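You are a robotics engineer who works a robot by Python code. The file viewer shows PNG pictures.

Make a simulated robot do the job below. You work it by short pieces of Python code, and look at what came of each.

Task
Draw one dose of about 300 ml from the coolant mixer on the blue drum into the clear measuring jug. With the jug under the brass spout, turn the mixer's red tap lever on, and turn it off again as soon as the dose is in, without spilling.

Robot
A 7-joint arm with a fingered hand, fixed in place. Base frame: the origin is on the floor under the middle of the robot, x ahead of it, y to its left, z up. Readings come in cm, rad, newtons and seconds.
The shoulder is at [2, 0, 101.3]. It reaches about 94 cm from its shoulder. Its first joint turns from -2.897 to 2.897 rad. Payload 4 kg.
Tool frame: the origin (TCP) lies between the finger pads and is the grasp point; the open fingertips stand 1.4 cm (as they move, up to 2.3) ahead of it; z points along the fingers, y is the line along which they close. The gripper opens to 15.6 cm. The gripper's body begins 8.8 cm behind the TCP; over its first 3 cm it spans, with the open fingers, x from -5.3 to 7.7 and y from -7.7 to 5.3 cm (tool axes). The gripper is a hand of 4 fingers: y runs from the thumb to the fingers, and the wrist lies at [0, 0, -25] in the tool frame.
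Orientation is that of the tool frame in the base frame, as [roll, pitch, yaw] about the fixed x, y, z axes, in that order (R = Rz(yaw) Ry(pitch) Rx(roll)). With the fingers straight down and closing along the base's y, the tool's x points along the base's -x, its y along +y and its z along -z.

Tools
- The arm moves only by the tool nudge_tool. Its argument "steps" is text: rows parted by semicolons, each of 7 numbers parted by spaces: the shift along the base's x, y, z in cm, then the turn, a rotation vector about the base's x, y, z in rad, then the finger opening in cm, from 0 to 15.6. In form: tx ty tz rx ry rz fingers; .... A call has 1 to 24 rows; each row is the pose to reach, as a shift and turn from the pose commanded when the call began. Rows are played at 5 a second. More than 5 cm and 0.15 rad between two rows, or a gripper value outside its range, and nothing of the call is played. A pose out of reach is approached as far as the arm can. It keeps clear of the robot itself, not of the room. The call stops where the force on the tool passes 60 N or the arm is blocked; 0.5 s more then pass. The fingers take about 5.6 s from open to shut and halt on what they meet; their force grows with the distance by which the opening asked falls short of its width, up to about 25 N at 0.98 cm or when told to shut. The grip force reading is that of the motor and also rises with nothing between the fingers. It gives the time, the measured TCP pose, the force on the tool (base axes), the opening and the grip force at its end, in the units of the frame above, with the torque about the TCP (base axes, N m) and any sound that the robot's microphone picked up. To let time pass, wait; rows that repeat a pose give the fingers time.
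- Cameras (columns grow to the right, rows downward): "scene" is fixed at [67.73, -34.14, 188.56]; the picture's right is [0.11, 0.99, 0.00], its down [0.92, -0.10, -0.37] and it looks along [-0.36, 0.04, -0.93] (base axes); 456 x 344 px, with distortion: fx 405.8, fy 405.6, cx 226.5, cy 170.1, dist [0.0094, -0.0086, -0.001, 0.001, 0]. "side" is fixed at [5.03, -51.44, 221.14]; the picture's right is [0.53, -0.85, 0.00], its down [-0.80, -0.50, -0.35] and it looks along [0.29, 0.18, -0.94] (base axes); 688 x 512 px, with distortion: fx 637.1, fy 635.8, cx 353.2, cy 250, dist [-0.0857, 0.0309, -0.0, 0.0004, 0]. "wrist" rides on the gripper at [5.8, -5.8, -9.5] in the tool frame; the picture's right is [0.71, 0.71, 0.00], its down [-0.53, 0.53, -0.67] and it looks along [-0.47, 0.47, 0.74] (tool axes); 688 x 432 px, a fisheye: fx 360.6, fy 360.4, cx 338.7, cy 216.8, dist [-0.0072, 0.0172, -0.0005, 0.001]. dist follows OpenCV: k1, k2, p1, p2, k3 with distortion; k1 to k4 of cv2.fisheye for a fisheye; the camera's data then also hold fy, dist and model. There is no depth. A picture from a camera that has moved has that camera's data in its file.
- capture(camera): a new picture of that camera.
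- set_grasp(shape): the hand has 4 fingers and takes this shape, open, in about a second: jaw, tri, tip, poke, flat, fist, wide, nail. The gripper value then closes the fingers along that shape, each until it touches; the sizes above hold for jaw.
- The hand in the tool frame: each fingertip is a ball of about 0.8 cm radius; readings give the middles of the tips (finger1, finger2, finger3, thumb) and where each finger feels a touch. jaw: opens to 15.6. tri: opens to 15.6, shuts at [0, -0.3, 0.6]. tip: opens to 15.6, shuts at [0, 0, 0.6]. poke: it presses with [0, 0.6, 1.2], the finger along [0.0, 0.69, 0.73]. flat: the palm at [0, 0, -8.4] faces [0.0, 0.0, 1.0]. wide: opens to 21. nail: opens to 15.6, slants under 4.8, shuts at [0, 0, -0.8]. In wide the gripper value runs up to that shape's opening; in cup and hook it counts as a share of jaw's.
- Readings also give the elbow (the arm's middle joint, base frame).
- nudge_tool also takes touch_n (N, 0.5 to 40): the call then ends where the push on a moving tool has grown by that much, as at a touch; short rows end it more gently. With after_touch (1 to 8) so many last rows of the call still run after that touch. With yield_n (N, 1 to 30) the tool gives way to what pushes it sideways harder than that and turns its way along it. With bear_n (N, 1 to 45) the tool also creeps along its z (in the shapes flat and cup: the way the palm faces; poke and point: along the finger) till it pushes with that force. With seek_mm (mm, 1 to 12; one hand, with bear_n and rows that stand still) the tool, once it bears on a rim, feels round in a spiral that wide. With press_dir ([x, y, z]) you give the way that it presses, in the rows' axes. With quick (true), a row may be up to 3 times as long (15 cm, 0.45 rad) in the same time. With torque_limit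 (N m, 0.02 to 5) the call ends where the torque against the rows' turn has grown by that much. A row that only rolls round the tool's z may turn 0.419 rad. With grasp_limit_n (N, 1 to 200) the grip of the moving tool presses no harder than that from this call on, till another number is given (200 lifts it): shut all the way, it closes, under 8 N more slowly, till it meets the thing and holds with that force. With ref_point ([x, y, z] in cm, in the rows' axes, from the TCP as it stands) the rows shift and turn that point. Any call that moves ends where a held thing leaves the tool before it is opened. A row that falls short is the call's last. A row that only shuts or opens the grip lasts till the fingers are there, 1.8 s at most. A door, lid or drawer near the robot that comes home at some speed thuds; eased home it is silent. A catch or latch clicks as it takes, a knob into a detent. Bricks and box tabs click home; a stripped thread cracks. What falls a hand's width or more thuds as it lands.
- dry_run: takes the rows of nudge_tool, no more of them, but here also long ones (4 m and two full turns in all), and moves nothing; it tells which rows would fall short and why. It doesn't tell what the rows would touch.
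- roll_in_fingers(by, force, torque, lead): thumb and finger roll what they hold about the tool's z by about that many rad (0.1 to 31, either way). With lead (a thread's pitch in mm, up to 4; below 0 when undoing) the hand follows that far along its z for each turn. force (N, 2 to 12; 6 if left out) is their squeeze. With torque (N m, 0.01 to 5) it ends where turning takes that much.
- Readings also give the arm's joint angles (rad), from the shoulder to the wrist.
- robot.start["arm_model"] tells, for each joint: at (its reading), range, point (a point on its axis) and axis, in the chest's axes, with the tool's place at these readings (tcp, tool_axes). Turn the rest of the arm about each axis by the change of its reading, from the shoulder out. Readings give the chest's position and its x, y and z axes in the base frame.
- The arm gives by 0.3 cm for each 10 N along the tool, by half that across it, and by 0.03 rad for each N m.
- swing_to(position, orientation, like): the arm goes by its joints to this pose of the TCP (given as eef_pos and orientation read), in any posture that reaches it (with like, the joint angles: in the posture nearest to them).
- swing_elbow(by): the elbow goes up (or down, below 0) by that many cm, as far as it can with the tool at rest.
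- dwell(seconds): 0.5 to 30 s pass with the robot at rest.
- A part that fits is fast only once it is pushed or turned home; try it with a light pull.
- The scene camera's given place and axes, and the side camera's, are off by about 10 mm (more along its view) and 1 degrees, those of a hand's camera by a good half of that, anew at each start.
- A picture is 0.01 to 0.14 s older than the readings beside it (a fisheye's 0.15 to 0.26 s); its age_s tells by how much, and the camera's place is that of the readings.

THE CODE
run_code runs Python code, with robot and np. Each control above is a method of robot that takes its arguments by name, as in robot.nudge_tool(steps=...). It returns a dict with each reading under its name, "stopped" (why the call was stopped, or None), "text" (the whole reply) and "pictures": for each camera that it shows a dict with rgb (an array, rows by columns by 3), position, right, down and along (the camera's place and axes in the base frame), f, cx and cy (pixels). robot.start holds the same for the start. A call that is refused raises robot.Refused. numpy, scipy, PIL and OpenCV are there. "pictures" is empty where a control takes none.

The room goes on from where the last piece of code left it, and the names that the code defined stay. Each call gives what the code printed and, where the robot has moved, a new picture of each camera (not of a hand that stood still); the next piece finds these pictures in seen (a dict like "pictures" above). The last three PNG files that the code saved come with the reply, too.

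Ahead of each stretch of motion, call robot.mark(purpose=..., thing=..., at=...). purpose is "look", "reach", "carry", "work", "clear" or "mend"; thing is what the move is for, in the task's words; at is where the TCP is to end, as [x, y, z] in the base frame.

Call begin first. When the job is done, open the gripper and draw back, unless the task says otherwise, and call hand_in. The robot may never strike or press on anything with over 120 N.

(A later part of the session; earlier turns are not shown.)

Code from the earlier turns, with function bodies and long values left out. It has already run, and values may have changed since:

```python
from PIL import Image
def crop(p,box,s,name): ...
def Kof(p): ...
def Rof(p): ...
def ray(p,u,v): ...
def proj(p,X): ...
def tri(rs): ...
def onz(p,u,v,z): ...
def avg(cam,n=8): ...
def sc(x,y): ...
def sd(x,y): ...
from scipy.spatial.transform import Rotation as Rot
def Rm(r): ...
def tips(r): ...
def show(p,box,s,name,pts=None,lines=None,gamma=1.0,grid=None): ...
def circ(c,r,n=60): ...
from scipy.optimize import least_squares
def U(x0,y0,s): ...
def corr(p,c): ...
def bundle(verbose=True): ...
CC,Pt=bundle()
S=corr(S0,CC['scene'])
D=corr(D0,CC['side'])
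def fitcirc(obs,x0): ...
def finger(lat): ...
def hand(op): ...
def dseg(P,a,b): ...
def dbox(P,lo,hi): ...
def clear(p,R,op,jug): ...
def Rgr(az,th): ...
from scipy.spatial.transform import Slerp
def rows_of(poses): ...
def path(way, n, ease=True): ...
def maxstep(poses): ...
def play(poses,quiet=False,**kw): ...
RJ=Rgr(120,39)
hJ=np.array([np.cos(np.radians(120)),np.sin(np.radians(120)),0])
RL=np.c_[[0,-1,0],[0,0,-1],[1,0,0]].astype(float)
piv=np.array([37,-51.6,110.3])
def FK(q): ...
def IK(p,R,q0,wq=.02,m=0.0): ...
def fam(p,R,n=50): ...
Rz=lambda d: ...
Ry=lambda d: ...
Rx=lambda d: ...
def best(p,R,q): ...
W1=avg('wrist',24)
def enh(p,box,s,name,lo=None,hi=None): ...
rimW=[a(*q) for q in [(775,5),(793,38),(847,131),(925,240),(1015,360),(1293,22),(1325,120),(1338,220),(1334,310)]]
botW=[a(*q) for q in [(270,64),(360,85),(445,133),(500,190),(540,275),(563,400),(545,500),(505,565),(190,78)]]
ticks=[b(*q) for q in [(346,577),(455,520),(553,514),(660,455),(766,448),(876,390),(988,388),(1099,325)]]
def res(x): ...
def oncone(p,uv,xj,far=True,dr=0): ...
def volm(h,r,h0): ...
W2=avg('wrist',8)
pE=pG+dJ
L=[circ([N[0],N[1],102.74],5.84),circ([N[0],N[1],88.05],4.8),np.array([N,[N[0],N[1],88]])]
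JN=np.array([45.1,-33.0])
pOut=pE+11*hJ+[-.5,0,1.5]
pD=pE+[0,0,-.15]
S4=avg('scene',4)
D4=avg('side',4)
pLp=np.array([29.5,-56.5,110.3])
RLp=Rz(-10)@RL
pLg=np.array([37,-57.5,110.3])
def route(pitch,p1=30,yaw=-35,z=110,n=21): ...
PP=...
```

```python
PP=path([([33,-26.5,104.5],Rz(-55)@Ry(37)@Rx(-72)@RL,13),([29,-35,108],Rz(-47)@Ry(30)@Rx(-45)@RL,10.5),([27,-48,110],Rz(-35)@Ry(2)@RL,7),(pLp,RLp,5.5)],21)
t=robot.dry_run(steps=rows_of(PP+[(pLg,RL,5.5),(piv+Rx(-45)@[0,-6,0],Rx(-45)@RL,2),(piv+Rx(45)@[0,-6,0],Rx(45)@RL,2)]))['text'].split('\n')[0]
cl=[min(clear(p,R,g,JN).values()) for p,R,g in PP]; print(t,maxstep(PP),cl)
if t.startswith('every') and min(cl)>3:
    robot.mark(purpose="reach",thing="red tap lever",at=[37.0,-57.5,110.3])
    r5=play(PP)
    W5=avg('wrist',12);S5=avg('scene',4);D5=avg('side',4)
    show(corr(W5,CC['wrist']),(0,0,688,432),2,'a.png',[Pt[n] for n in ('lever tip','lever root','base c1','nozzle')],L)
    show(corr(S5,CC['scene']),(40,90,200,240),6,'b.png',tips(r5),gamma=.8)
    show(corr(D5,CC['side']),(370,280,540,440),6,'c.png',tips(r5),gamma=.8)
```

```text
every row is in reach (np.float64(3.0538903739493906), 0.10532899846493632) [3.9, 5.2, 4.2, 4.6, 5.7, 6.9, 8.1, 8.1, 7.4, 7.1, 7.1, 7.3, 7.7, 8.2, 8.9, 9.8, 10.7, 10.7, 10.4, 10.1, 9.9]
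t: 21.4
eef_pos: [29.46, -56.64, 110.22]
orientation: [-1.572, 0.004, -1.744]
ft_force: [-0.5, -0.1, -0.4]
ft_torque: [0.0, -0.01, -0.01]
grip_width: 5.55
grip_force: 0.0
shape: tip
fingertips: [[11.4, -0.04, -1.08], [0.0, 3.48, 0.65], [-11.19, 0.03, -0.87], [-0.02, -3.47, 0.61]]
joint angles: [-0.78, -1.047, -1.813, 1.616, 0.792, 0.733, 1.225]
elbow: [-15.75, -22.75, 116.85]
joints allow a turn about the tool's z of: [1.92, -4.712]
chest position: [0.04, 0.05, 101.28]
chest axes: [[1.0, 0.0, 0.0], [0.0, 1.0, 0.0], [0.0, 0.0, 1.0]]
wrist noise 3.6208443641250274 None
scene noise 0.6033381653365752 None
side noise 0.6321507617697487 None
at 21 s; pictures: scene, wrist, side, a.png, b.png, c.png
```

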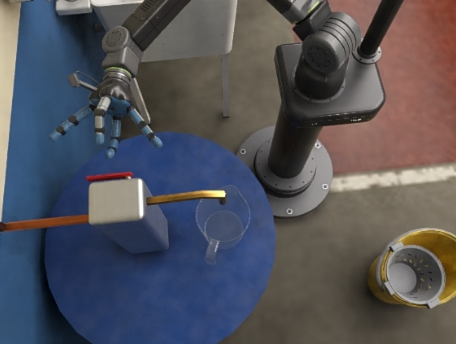

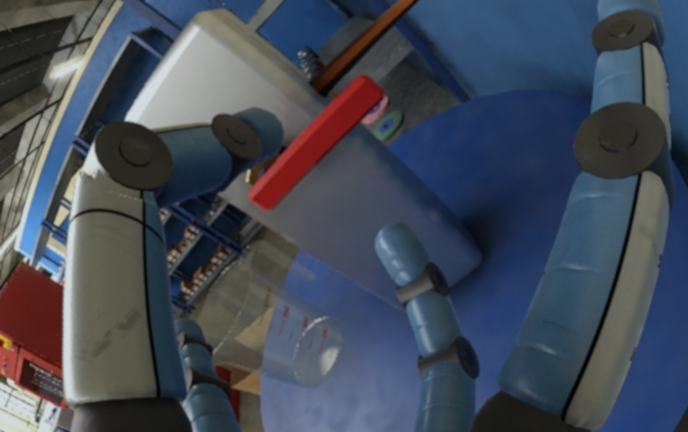

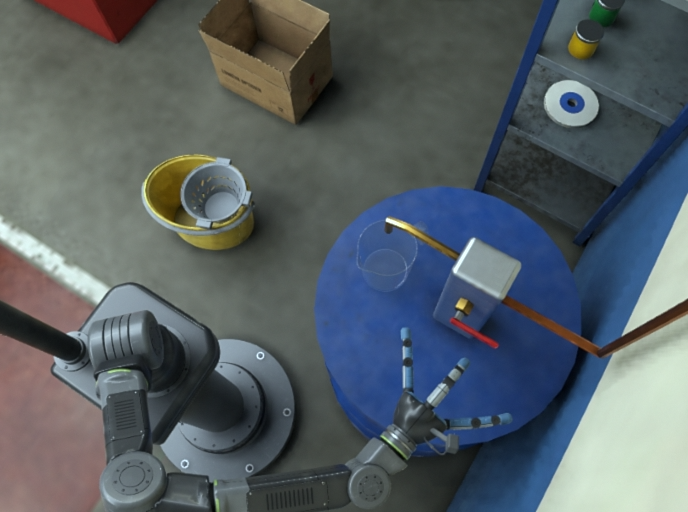

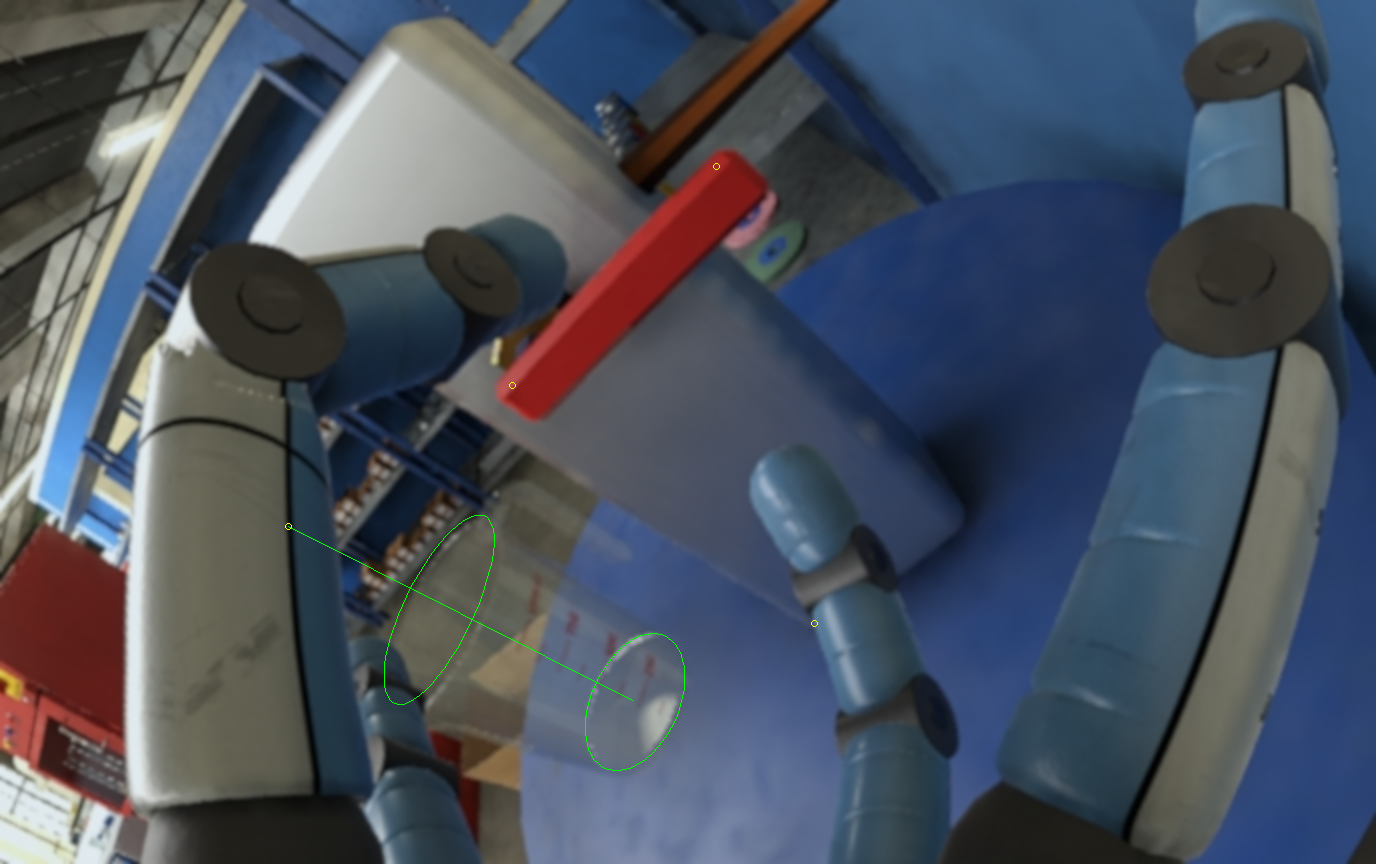

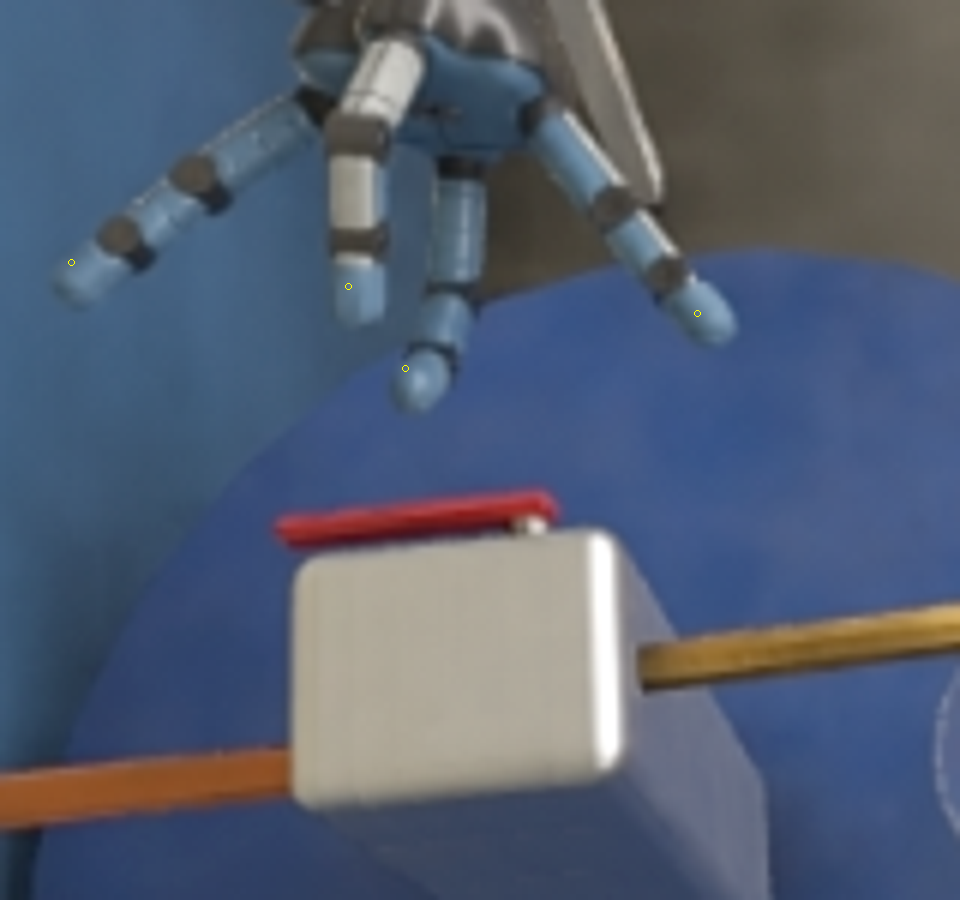

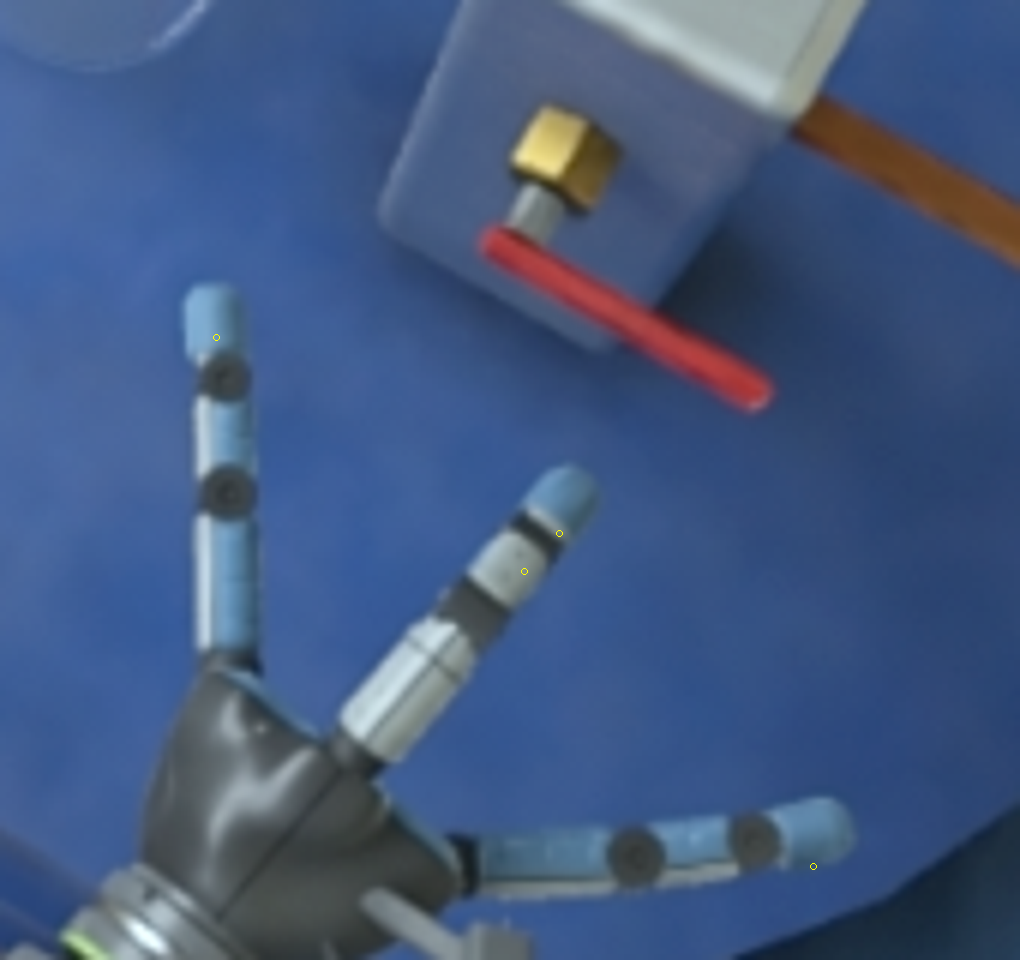

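```python
a=U(40,90,6);b=U(370,280,6);T5=tips(r5); offs=[]
for i,us,ud in [(0,a(78,284),b(824,829)),(2,a(713,323),b(213,310)),(3,a(359,303),b(567,495))]:
    X,e=tri([ray(S,*us),ray(D,*ud)]); print(X-T5[i],e); offs.append(X-T5[i])
off=np.mean(offs,0)
W=corr(W5,CC['wrist'])
enh(W5,(220,60,410,225),6,'a.png',0,190)
enh(W5,(235,270,365,400),8,'b.png',40,200)
```

```text
[1.01 0.32 0.24] [0.04648596688029162, 0.046485966880299115]
[0.58 0.53 0.27] [0.04921986070882327, 0.04921986070882417]
[0.92 0.44 0.53] [0.07650565920623435, 0.07650565920621638]
at 21 s; pictures: a.png, b.png
```

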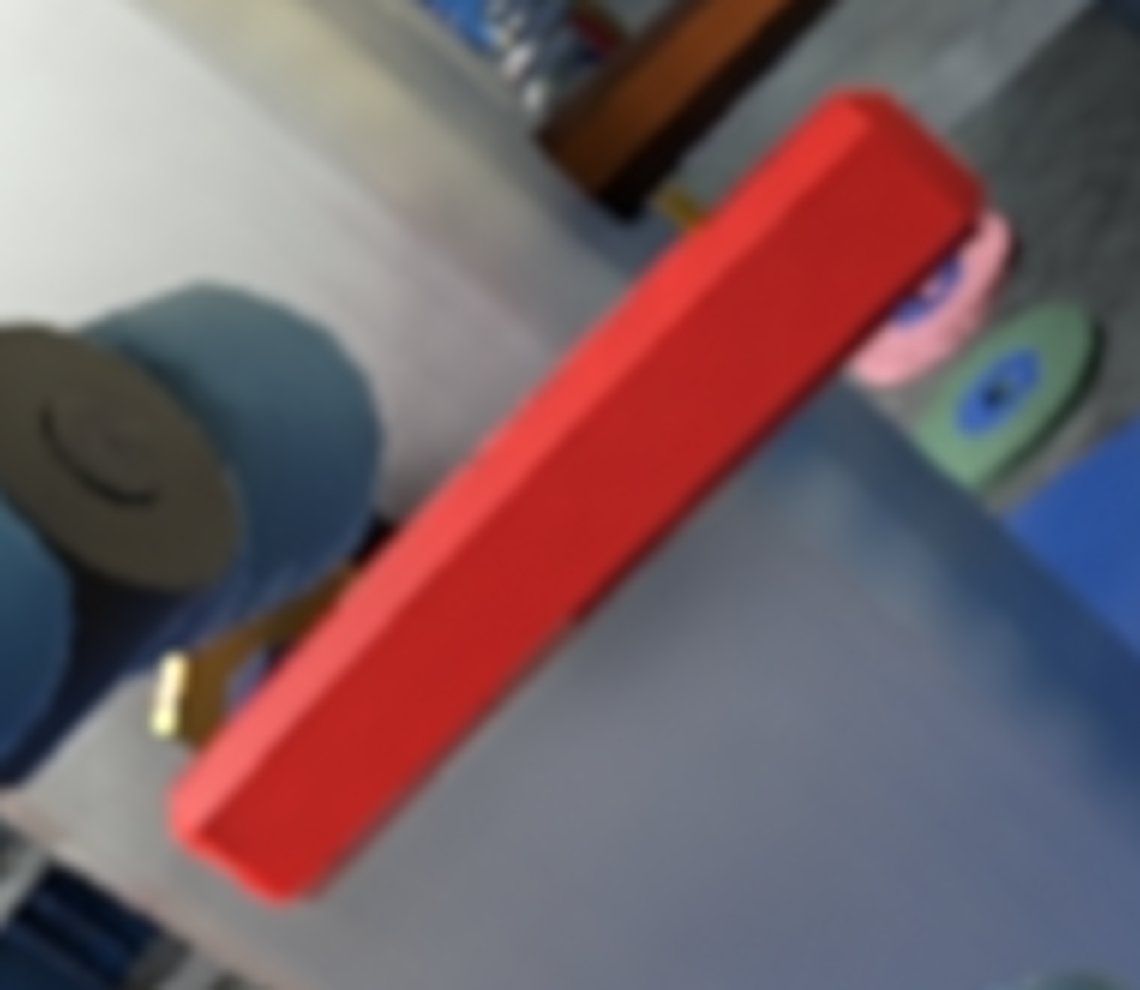

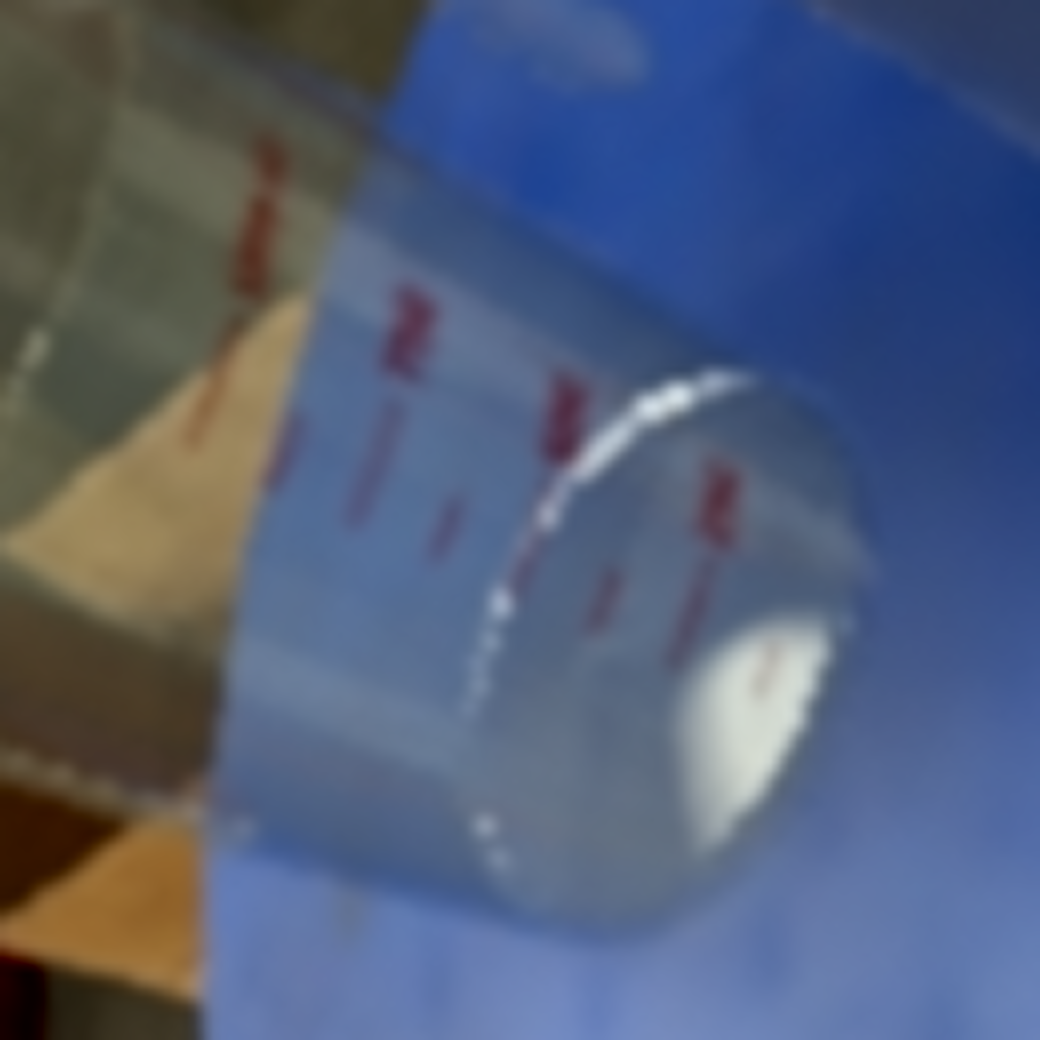

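```python
a=U(220,60,6)
def onx(p,uv,x):
    o,d=ray(p,*uv); return o+d*(x-o[0])/d[0]
print(off,Pt['lever tip']-off,Pt['lever root']-off)
for x in (36.0,36.3,36.6):
    print(x,[onx(W,a(*q),x).round(2) for q in [(866,98),(985,200),(285,905),(183,838)]])
print('top back edge',onz(W,*a(500,430),110.4),'top front edge',onz(W,*a(540,465),110.4))
b=U(430,280,12)
for q in [(330,465),(365,380),(380,365),(450,255)]: print(onz(D,*b(*q),110.0)-off)
b=U(370,280,6)
for q in [(650,302),(630,340),(482,240),(768,398)]: print('edge',onz(D,*b(*q),110.0)-off)
Rc=Rof(W)@Rm(r5); pc=Rm(r5).T@(W['position']-np.array(r5['eef_pos']))
def camat(p,R):
    q=dict(W); q['position']=p+R@pc; q['right'],q['down'],q['along']=Rc@R.T; return q
for an in (-90,-60,-45,-30,-15,0,15,30,45,60,90):
    c=camat(np.array([36.1,-52,109.7])+Rx(an)@[0,-6.5,0],Rx(an)@RL); print(an,proj(c,[[44.9,-33,88],[44.9,-33,92.3],[44.9,-33,102],[44.9,-33,111]]).round(0).tolist())
```

```text
[0.84 0.43 0.34] [ 36.66 -60.06 109.99] [ 36.54 -51.41 109.88]
36.0 [array([ 36.  , -60.16, 110.83]), array([ 36.  , -60.24, 109.49]), array([ 36.  , -51.17, 109.45]), array([ 36.  , -51.15, 110.65])]
36.3 [array([ 36.3 , -60.15, 110.74]), array([ 36.3 , -60.24, 109.37]), array([ 36.3 , -51.01, 109.34]), array([ 36.3 , -50.99, 110.55])]
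36.6 [array([ 36.6 , -60.14, 110.65]), array([ 36.6 , -60.23, 109.26]), array([ 36.6 , -50.84, 109.22]), array([ 36.6 , -50.82, 110.46])]
top back edge [ 38.32 -55.44 110.4 ] top front edge [ 36.6  -55.88 110.4 ]
[ 37.39 -52.03 109.66]
[ 38.81 -51.83 109.66]
[ 39.14 -51.91 109.66]
[ 41.19 -51.96 109.66]
edge [ 37.52 -56.23 109.66]
edge [ 36.2  -56.29 109.66]
edge [ 36.51 -51.07 109.66]
edge [ 36.84 -60.59 109.66]
-90 [[-10.0, 200.0], [-8.0, 173.0], [5.0, 90.0], [39.0, -23.0]]
-60 [[84.0, 296.0], [74.0, 273.0], [47.0, 203.0], [21.0, 110.0]]
-45 [[139.0, 328.0], [123.0, 307.0], [82.0, 246.0], [38.0, 166.0]]
-30 [[196.0, 350.0], [176.0, 332.0], [123.0, 280.0], [65.0, 213.0]]
-15 [[256.0, 363.0], [232.0, 348.0], [169.0, 306.0], [100.0, 252.0]]
0 [[316.0, 367.0], [289.0, 356.0], [217.0, 323.0], [141.0, 282.0]]
15 [[378.0, 362.0], [347.0, 355.0], [267.0, 333.0], [185.0, 305.0]]
30 [[439.0, 347.0], [405.0, 344.0], [318.0, 334.0], [232.0, 320.0]]
45 [[498.0, 321.0], [461.0, 324.0], [369.0, 328.0], [280.0, 327.0]]
60 [[555.0, 283.0], [516.0, 293.0], [419.0, 312.0], [329.0, 326.0]]
90 [[647.0, 161.0], [607.0, 190.0], [510.0, 253.0], [425.0, 301.0]]
at 21 s; pictures: none, as the robot has not moved
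```

```python
PIV=np.array([36.15,-51.95,110.0]); RAD=6.7
def lev(an,roll=None): return PIV+Rx(an)@[0,-RAD,0],Rx(an if roll is None else roll)@RL
pLg,_=lev(0)
PP=path([(pLg,RL,3.6)],7)
for sg in (-1,1):
    print(robot.dry_run(steps=rows_of(PP+[(*lev(sg*a),1.0) for a in (10,20,30,45,60,75,90)]))['text'].split('\n')[0])
robot.mark(purpose="reach",thing="red tap lever",at=[float(v) for v in pLg.round(1)])
r6=play(PP+[(pLg,RL,0.0),(pLg,RL,0.0)],grasp_limit_n=14)
W6=avg('wrist',10);S6=avg('scene',6);D6=avg('side',6)
show(corr(W6,CC['wrist']),(0,0,688,432),2,'a.png')
show(corr(D6,CC['side']),(410,270,540,400),7,'c.png',gamma=.8)
```

```text
every row is in reach
every row is in reach
t: 25.3
eef_pos: [36.19, -58.81, 109.88]
orientation: [-1.571, 0.002, -1.574]
ft_force: [1.9, 0.1, 0.0]
mean force: [1.5, 0.05, -0.01]
ft_torque: [0.01, 0.01, 0.01]
grip_width: 1.63
grip_force: 14.5
shape: tip
fingertips: [[9.99, 0.04, -0.03], [0.0, 1.35, 0.43], [-9.91, 0.03, 0.08], [0.0, -1.44, 0.5]]
touch: [-, [0.02, 0.79, 0.54], -, [0.06, -0.95, 0.52]]
joint angles: [-1.084, -1.145, -1.892, 1.272, 0.627, 0.902, 1.377]
elbow: [-9.05, -28.24, 113.48]
joints allow a turn about the tool's z of: [1.571, -4.712]
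chest position: [0.05, 0.05, 101.28]
chest axes: [[1.0, 0.0, -0.0001], [0.0, 1.0, 0.0], [0.0001, 0.0, 1.0]]
wrist noise 3.2229862283959556 None
scene noise 0.6629902422463376 None
side noise 0.6948632400723369 None
at 25 s; pictures: scene, wrist, side, a.png, c.png
```

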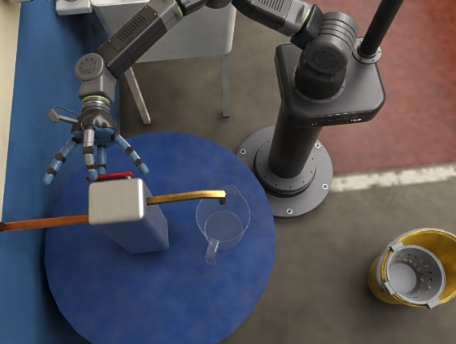

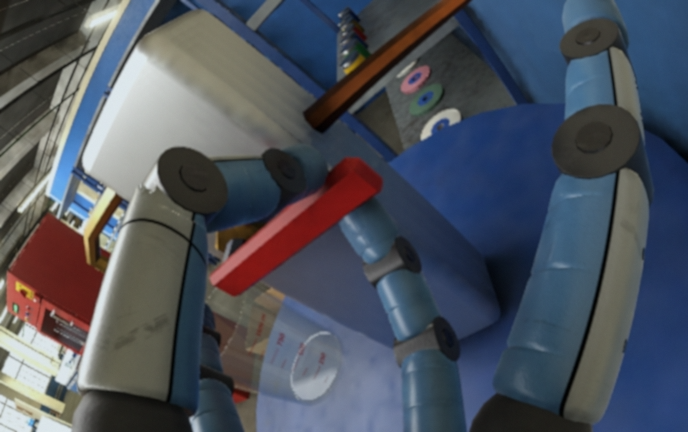

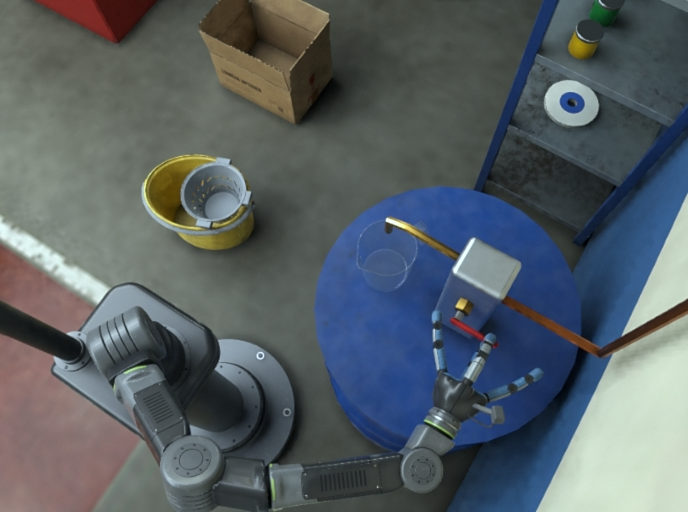

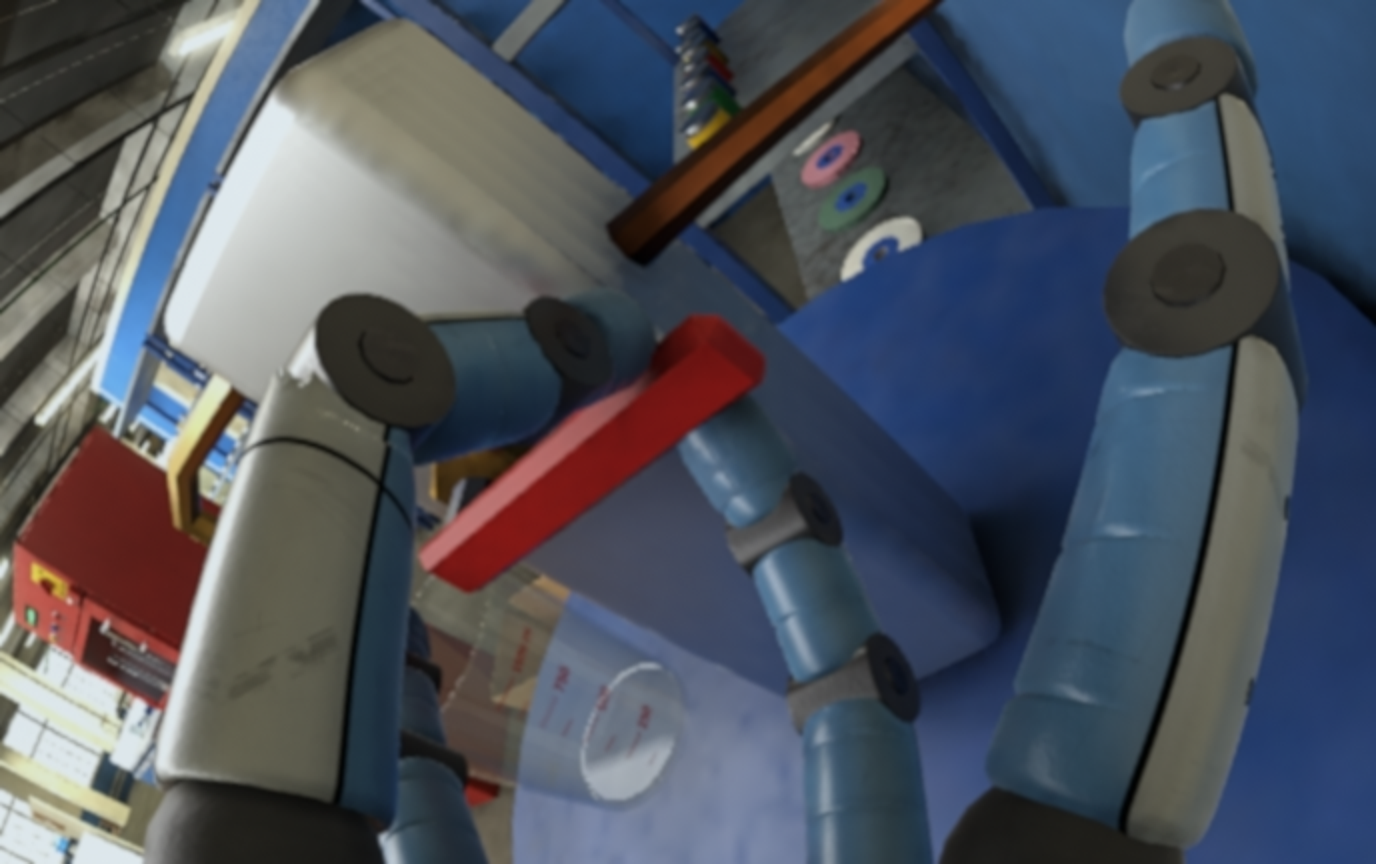

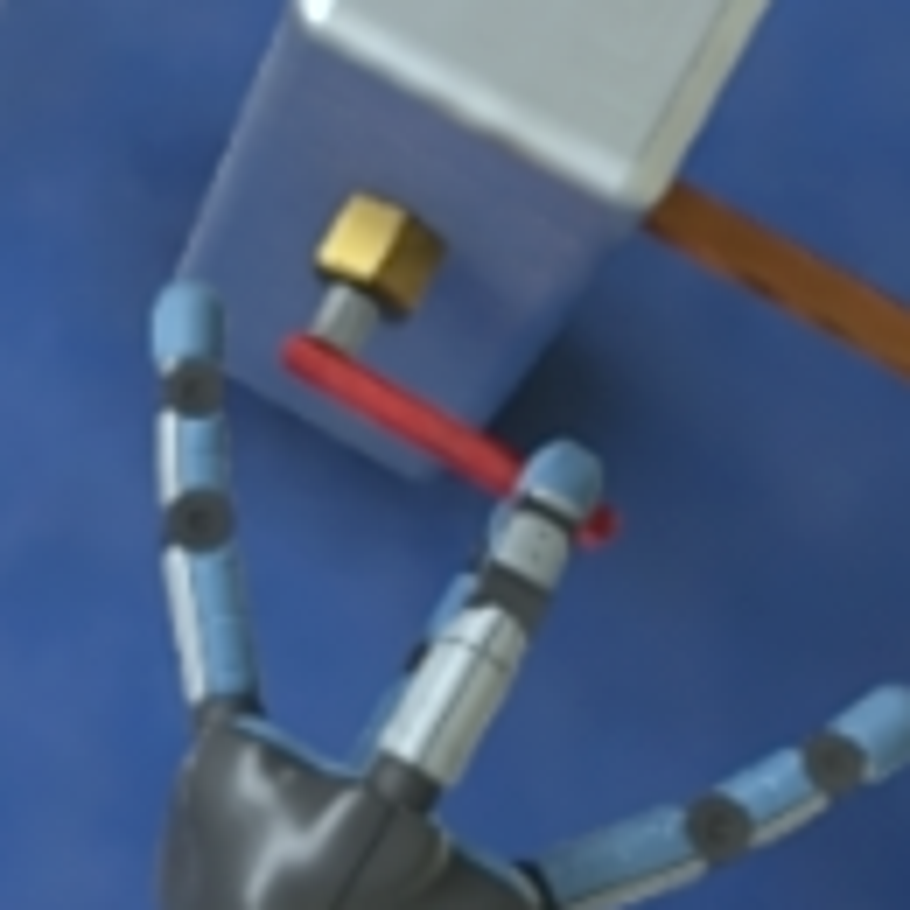

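```python
import time
t0=time.time();rc=robot.capture(camera='side');print(rc['text'],rc.keys(),time.time()-t0, r6['pictures'].keys())
enh(S6,(190,180,260,270),11,'a.png',40,150)
enh(D6,(350,212,430,300),11,'b.png',50,170)
enh(W6,(230,290,360,420),8,'c.png',60,200)
```

```text
taken dict_keys(['stopped', 'text', 'taken', 'pictures']) 0.7718088626861572 dict_keys([])
at 25 s; pictures: a.png, b.png, c.png
```

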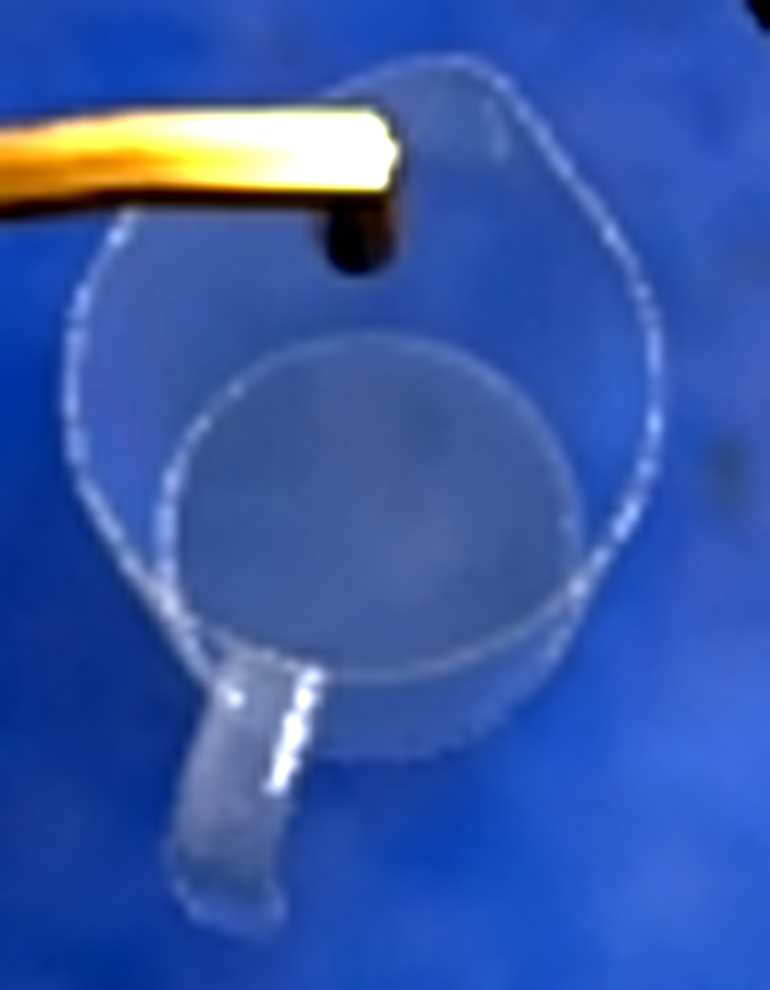

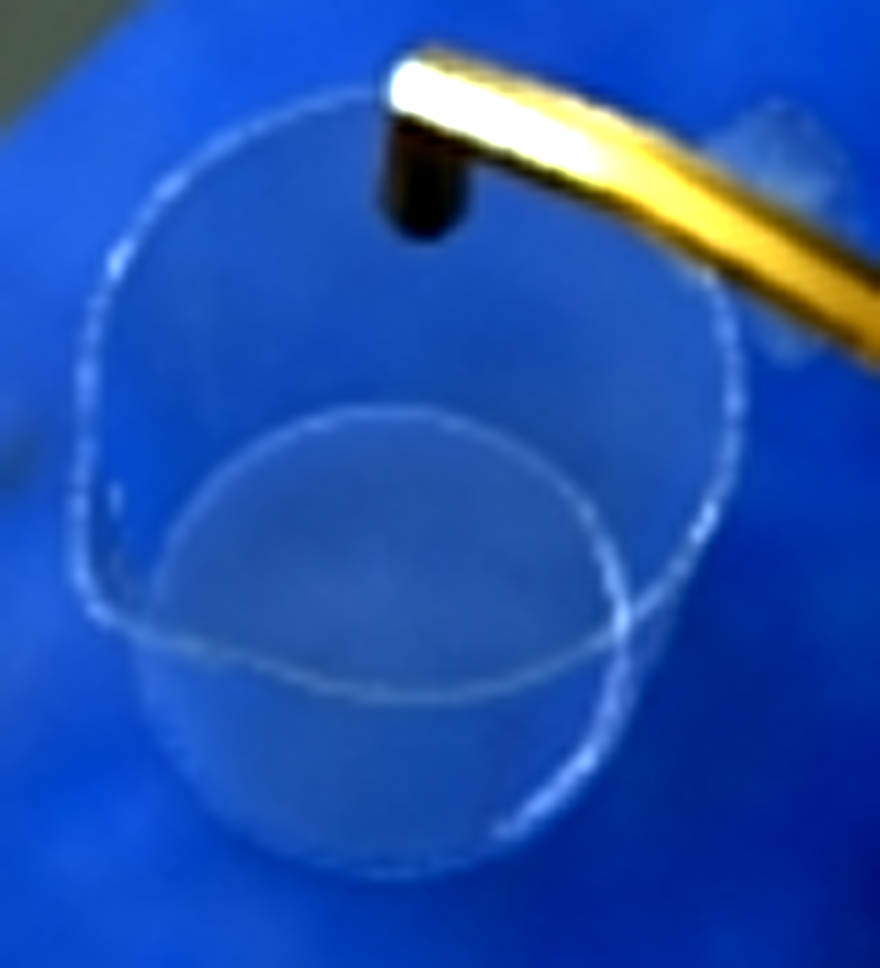

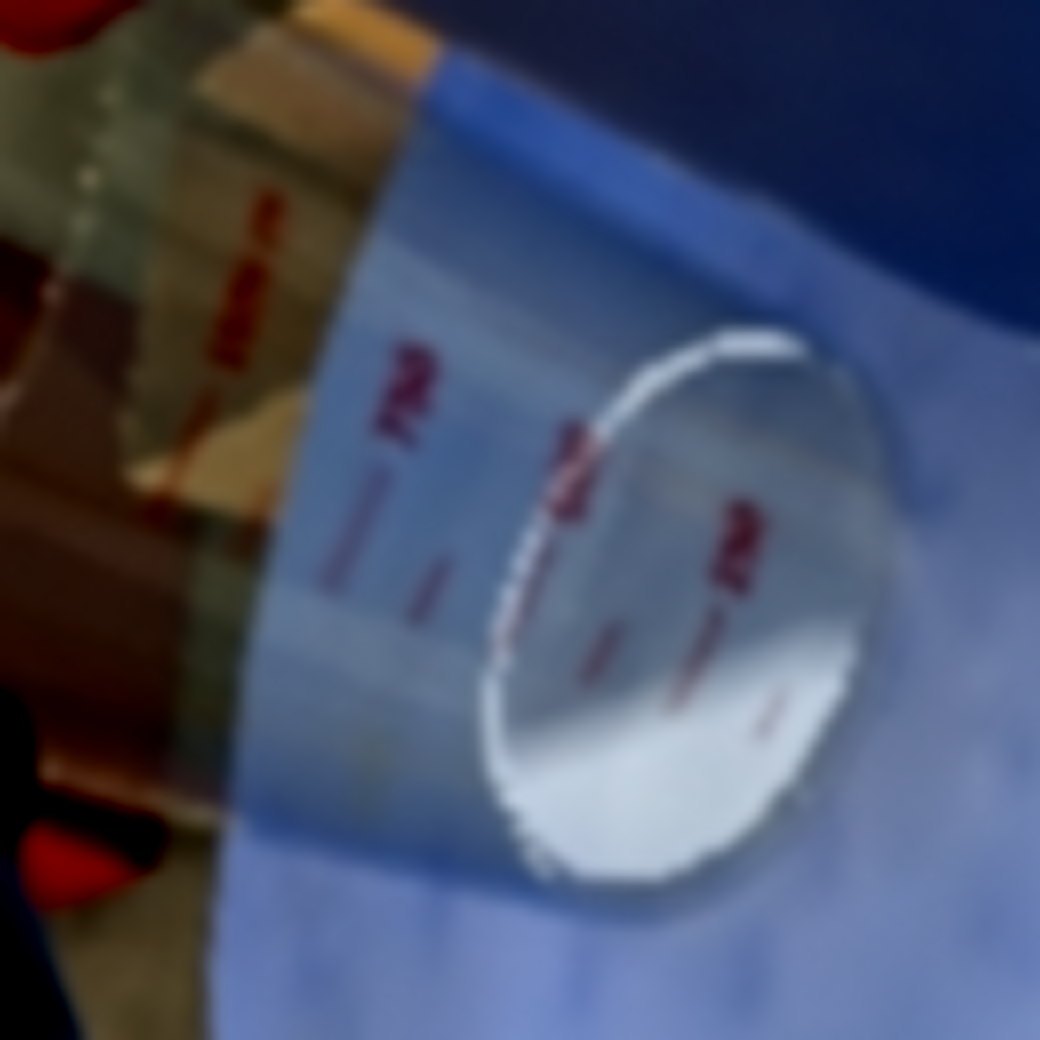

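```python
a=U(190,180,11);b=U(350,212,11);c=U(230,290,8);w=U(0,0,2)
OBS={'S':(S,[a(*q) for q in [(120,235),(78,320),(70,400),(90,500),(260,662),(370,676),(480,655),(578,587),(626,518),(654,420),(645,305),(610,232)]],
  [a(*q) for q in [(166,535),(200,425),(236,388),(300,348),(372,337),(450,357),(520,405),(565,485)]]),
 'D':(D,[b(*q) for q in [(88,370),(118,262),(168,188),(250,125),(340,95),(722,305),(736,400),(707,522),(622,620),(520,682),(420,698),(320,685)]],
  [b(*q) for q in [(175,540),(230,470),(310,424),(385,411),(470,428),(560,482),(608,560),(620,690),(585,762),(510,828)]]),
 'W6':(corr(W6,CC['wrist']),[c(*q) for q in [(110,92),(90,178),(52,294),(5,400)]],[c(*q) for q in [(755,341),(700,355),(640,392),(585,455),(530,550),(497,650),(493,720),(510,800)]]),
 'W1':(corr(W1,CC['wrist']),rimW,botW),
 'W2':(corr(W2,CC['wrist']),[w(*q) for q in [(1053,355),(1046,300),(1023,200),(1046,461),(960,75),(1000,600),(405,320),(410,400),(430,490),(424,175),(470,85)]],[w(*q) for q in [(636,372),(636,402),(620,315),(584,265),(500,228),(600,490),(500,542)]])}
keys=list(OBS)
def res(x):
    H,r0_=x[:2];o=[]
    for i,k_ in enumerate(keys):
        p,rim,bot=OBS[k_];cc=x[2+3*i:5+3*i]
        o+=[(np.linalg.norm(onz(p,*uv,cc[2]+H)[:2]-cc[:2])-x[-1])/.04 for uv in rim]+[(np.linalg.norm(onz(p,*uv,cc[2])[:2]-cc[:2])-r0_)/.04 for uv in bot]
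        o.append((cc[2]-88.2)/.4)
    return o
so=least_squares(res,np.r_[14.3,4.8,45.6,-32.6,88.2,45.6,-32.6,88.2,45,-33,88.2,50.4,-31.6,88.2,50.4,-31.6,88.2,5.84],loss='soft_l1');print(so.x,np.std(so.fun))
HJ,RB,RT=so.x[0],so.x[1],so.x[-1]; JC={k_:so.x[2+3*i:5+3*i] for i,k_ in enumerate(keys)}; KJ=(RT-RB)/HJ
def cone(p,uv,cc,far,dr=0):
    o,d=ray(p,*uv); r0_=RB+dr+KJ*(o[2]-cc[2]); e=o[:2]-cc[:2]
    t=np.sort(np.roots([d[:2]@d[:2]-(KJ*d[2])**2,2*(e@d[:2]-r0_*KJ*d[2]),e@e-r0_**2]).real)
    X=o+d*t[1 if far else 0]; return X[2]-cc[2],np.degrees(np.arctan2(*(X[:2]-cc[:2])[::-1]))
print(np.array([cone(OBS['W1'][0],uv,JC['W1'],True,.1) for uv in ticks]).T)
print(np.array([cone(OBS['W6'][0],c(*q),JC['W6'],False,.1) for q in [(774,712),(698,660),(603,655),(528,600),(430,595),(357,530),(262,520),(185,460)]]).T)
print(np.array([cone(OBS['W2'][0],w(*q),JC['W2'],True,.1) for q in [(672,420),(707,412),(741,422),(781,408),(819,423),(864,408),(908,425),(959,410)]]).T)
```

```text
[ 14.01   4.72  45.59 -32.67  87.87  45.76 -32.61  88.38  44.6  -33.91  89.06  50.39 -31.73  88.31  50.58 -31.67  88.33   5.88] 1.3194562458678896
[[   1.85    3.51    4.96    6.41    7.8     9.15   10.46   11.73]
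 [-129.53 -125.88 -129.42 -125.52 -128.64 -125.13 -128.52 -124.53]]
[[   1.85    3.47    4.95    6.41    7.78    9.15   10.4    11.67]
 [-128.71 -125.11 -129.18 -125.66 -129.71 -125.4  -128.63 -125.6 ]]
[[   1.95    3.55    5.06    6.5     7.87    9.21   10.51   11.79]
 [-130.58 -127.62 -130.63 -126.36 -130.32 -126.35 -130.21 -126.71]]
at 25 s; pictures: none, as the robot has not moved
```

```python
from scipy.ndimage import map_coordinates
HV=np.array([-1.5,.2,1.88,3.49,4.99,6.44,7.82,9.17]);VV=np.arange(-1,7)*125.
h2v=lambda h:float(np.interp(h,HV,VV)); v2h=lambda v:float(np.interp(v,VV,HV))
HS=np.arange(-1.5,8,.05)
def arcgrid(p,cc,angs):
    az=np.arctan2(*(cc[:2]-p['position'][:2])[::-1])+np.radians(angs)
    X=np.array([[cc+[(RB+KJ*h)*np.cos(t),(RB+KJ*h)*np.sin(t),h] for t in az] for h in HS])
    return proj(p,X.reshape(-1,3)).reshape(len(HS),len(az),2)
ANG=np.r_[np.arange(-50,-14,3),np.arange(15,51,3)]
GR={'scene':arcgrid(S,JC['S'],ANG),'side':arcgrid(D,JC['D'],ANG)}; BASE={'scene':S6['f32'],'side':D6['f32']}
def samp(im,G): return np.stack([map_coordinates(im[...,k].astype(float),[G[...,1],G[...,0]],order=1) for k in range(3)],-1)
BP={k:samp(BASE[k],GR[k]).mean(1) for k in GR}
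def level(cam,im):
    d=samp(im,GR[cam]).mean(1)-BP[cam]; d-=d[-15:].mean(0); ref=d[:8].mean(0); n=np.linalg.norm(ref)
    s=d@ref/n**2; i=np.where(s>.5)[0].max(); i=min(i,len(HS)-2)
    h=HS[i]+.05*(s[i]-.5)/(s[i]-s[i+1]); return round(h2v(h)),round(n,1)
LOG=[]
def look(cams=('side','wrist')):
    o={c:robot.capture(camera=c)['pictures'][c] for c in cams}; LOG.append(o); return o
BOX={'scene':(180,175,270,275),'side':(340,205,440,305),'wrist':(190,280,400,425)}
def sheet(o,name='a.png'):
    ims=[Image.fromarray(p['rgb']).crop(BOX[c]) for c,p in o.items()]; ims=[i.resize((int(i.width*600/i.height),600),Image.BICUBIC) for i in ims]
    out=Image.new('RGB',(sum(i.width for i in ims),600));x=0
    for i in ims: out.paste(i,(x,0));x+=i.width
    out.save(name,compress_level=1)
PIV=pLg+[0,RAD,0]
robot.mark(purpose="work",thing="red tap lever",at=[float(v) for v in lev(-25)[0].round(1)])
r7=play([(*lev(a_),0.0) for a_ in (-1.5,-3,-4.5,-6,-7.5)],touch_n=10)
```

```text
t: 26.8
eef_pos: [36.21, -58.72, 110.78]
orientation: [-1.575, -0.126, -1.571]
ft_force: [3.0, 0.7, -2.7]
ft_torque: [0.0, 0.05, 0.0]
grip_width: 1.63
grip_force: 14.0
shape: tip
fingertips: [[9.06, 0.12, 0.39], [-0.12, 1.45, 0.44], [-9.18, 0.02, 0.4], [0.0, -1.44, 0.5]]
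touch: [-, [-0.03, 0.9, 0.5], -, [0.0, -0.92, 0.55]]
joint angles: [-1.08, -1.147, -1.868, 1.264, 0.595, 0.901, 1.283]
elbow: [-9.12, -28.41, 113.78]
joints allow a turn about the tool's z of: [1.745, -4.538]
chest position: [0.05, 0.05, 101.28]
chest axes: [[1.0, 0.0, -0.0001], [0.0, 1.0, 0.0], [0.0001, 0.0, 1.0]]
at 27 s; pictures: scene, wrist, side
```

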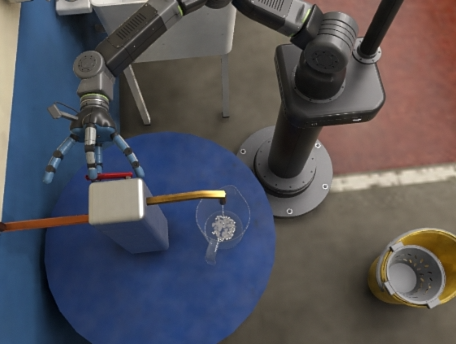

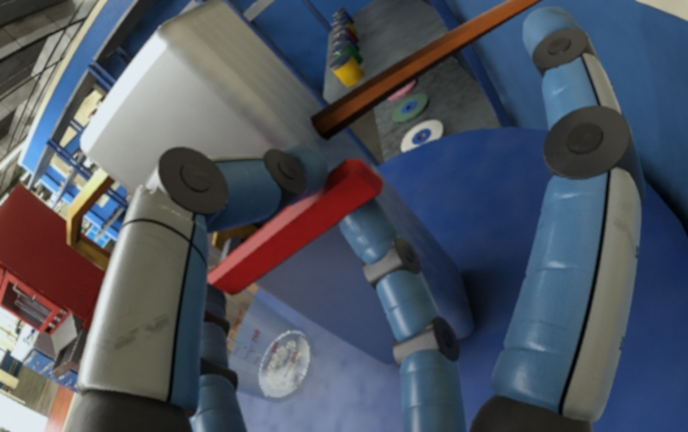

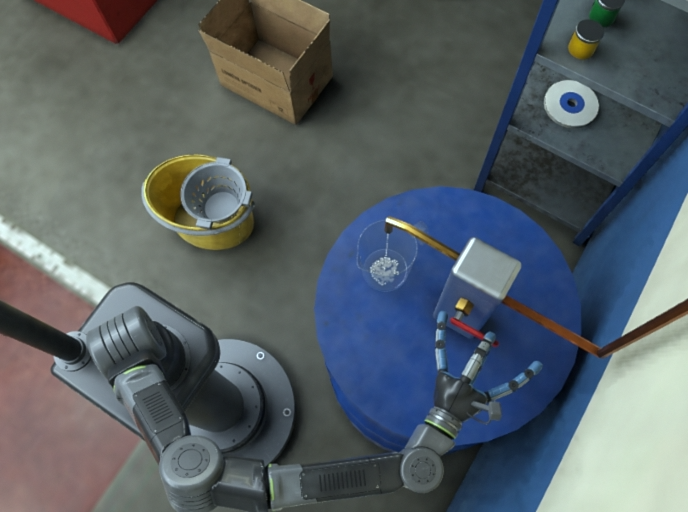

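```python
o=look(('side','wrist'))
print(level('side',o['side']['rgb']))
sheet(o)
```

```text
(-4, np.float64(88.0))
at 32 s; pictures: a.png
```

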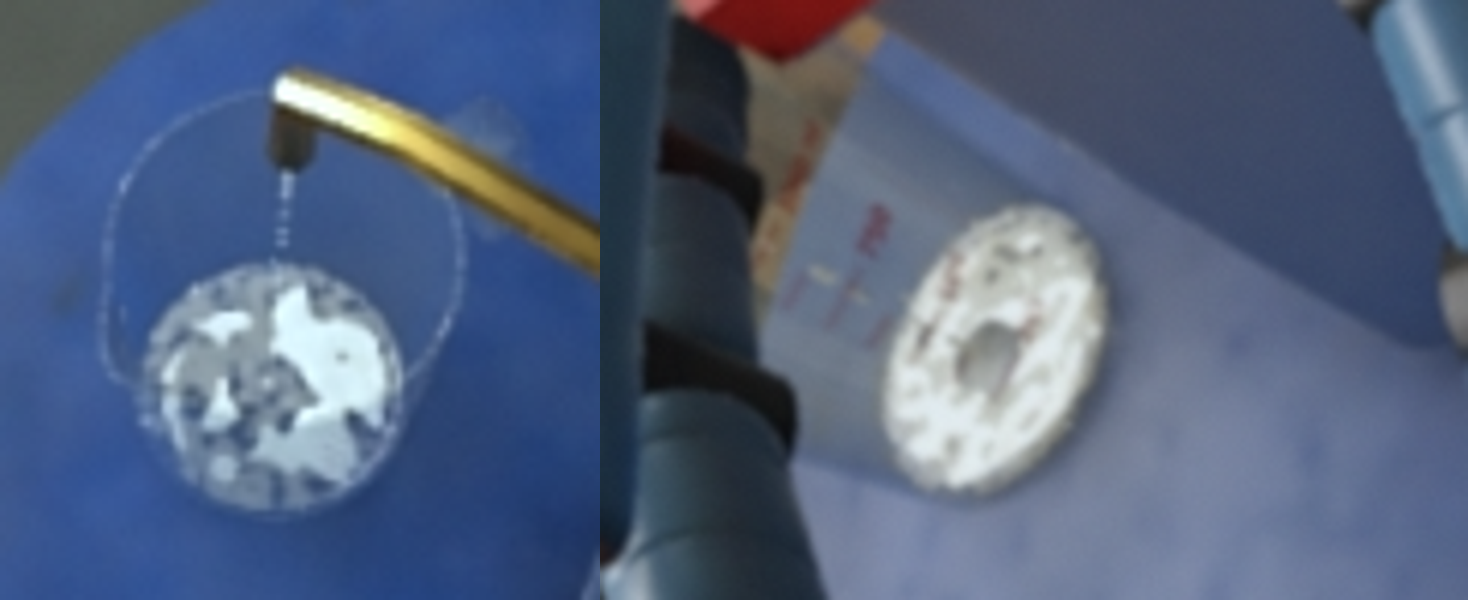

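```python
robot.mark(purpose="work",thing="red tap lever",at=[float(v) for v in lev(-17)[0].round(1)])
r8=play([(*lev(a_,ro),0.0) for a_,ro in ((-10,-7.7),(-13.5,-7.9),(-17,-8))],quiet=True)
print(r8['t'],r8['ft_force'],r8['eef_pos'],r8['stopped'],r8['grip_width'])
o=look(('side','wrist'))
print(level('side',o['side']['rgb']))
sheet(o)
```

```text
33.4 [2.1, 1.3, -3.8] [36.12, -58.32, 111.73] None 1.6
(49, np.float64(237.1))
at 35 s; pictures: scene, wrist, side, a.png
```

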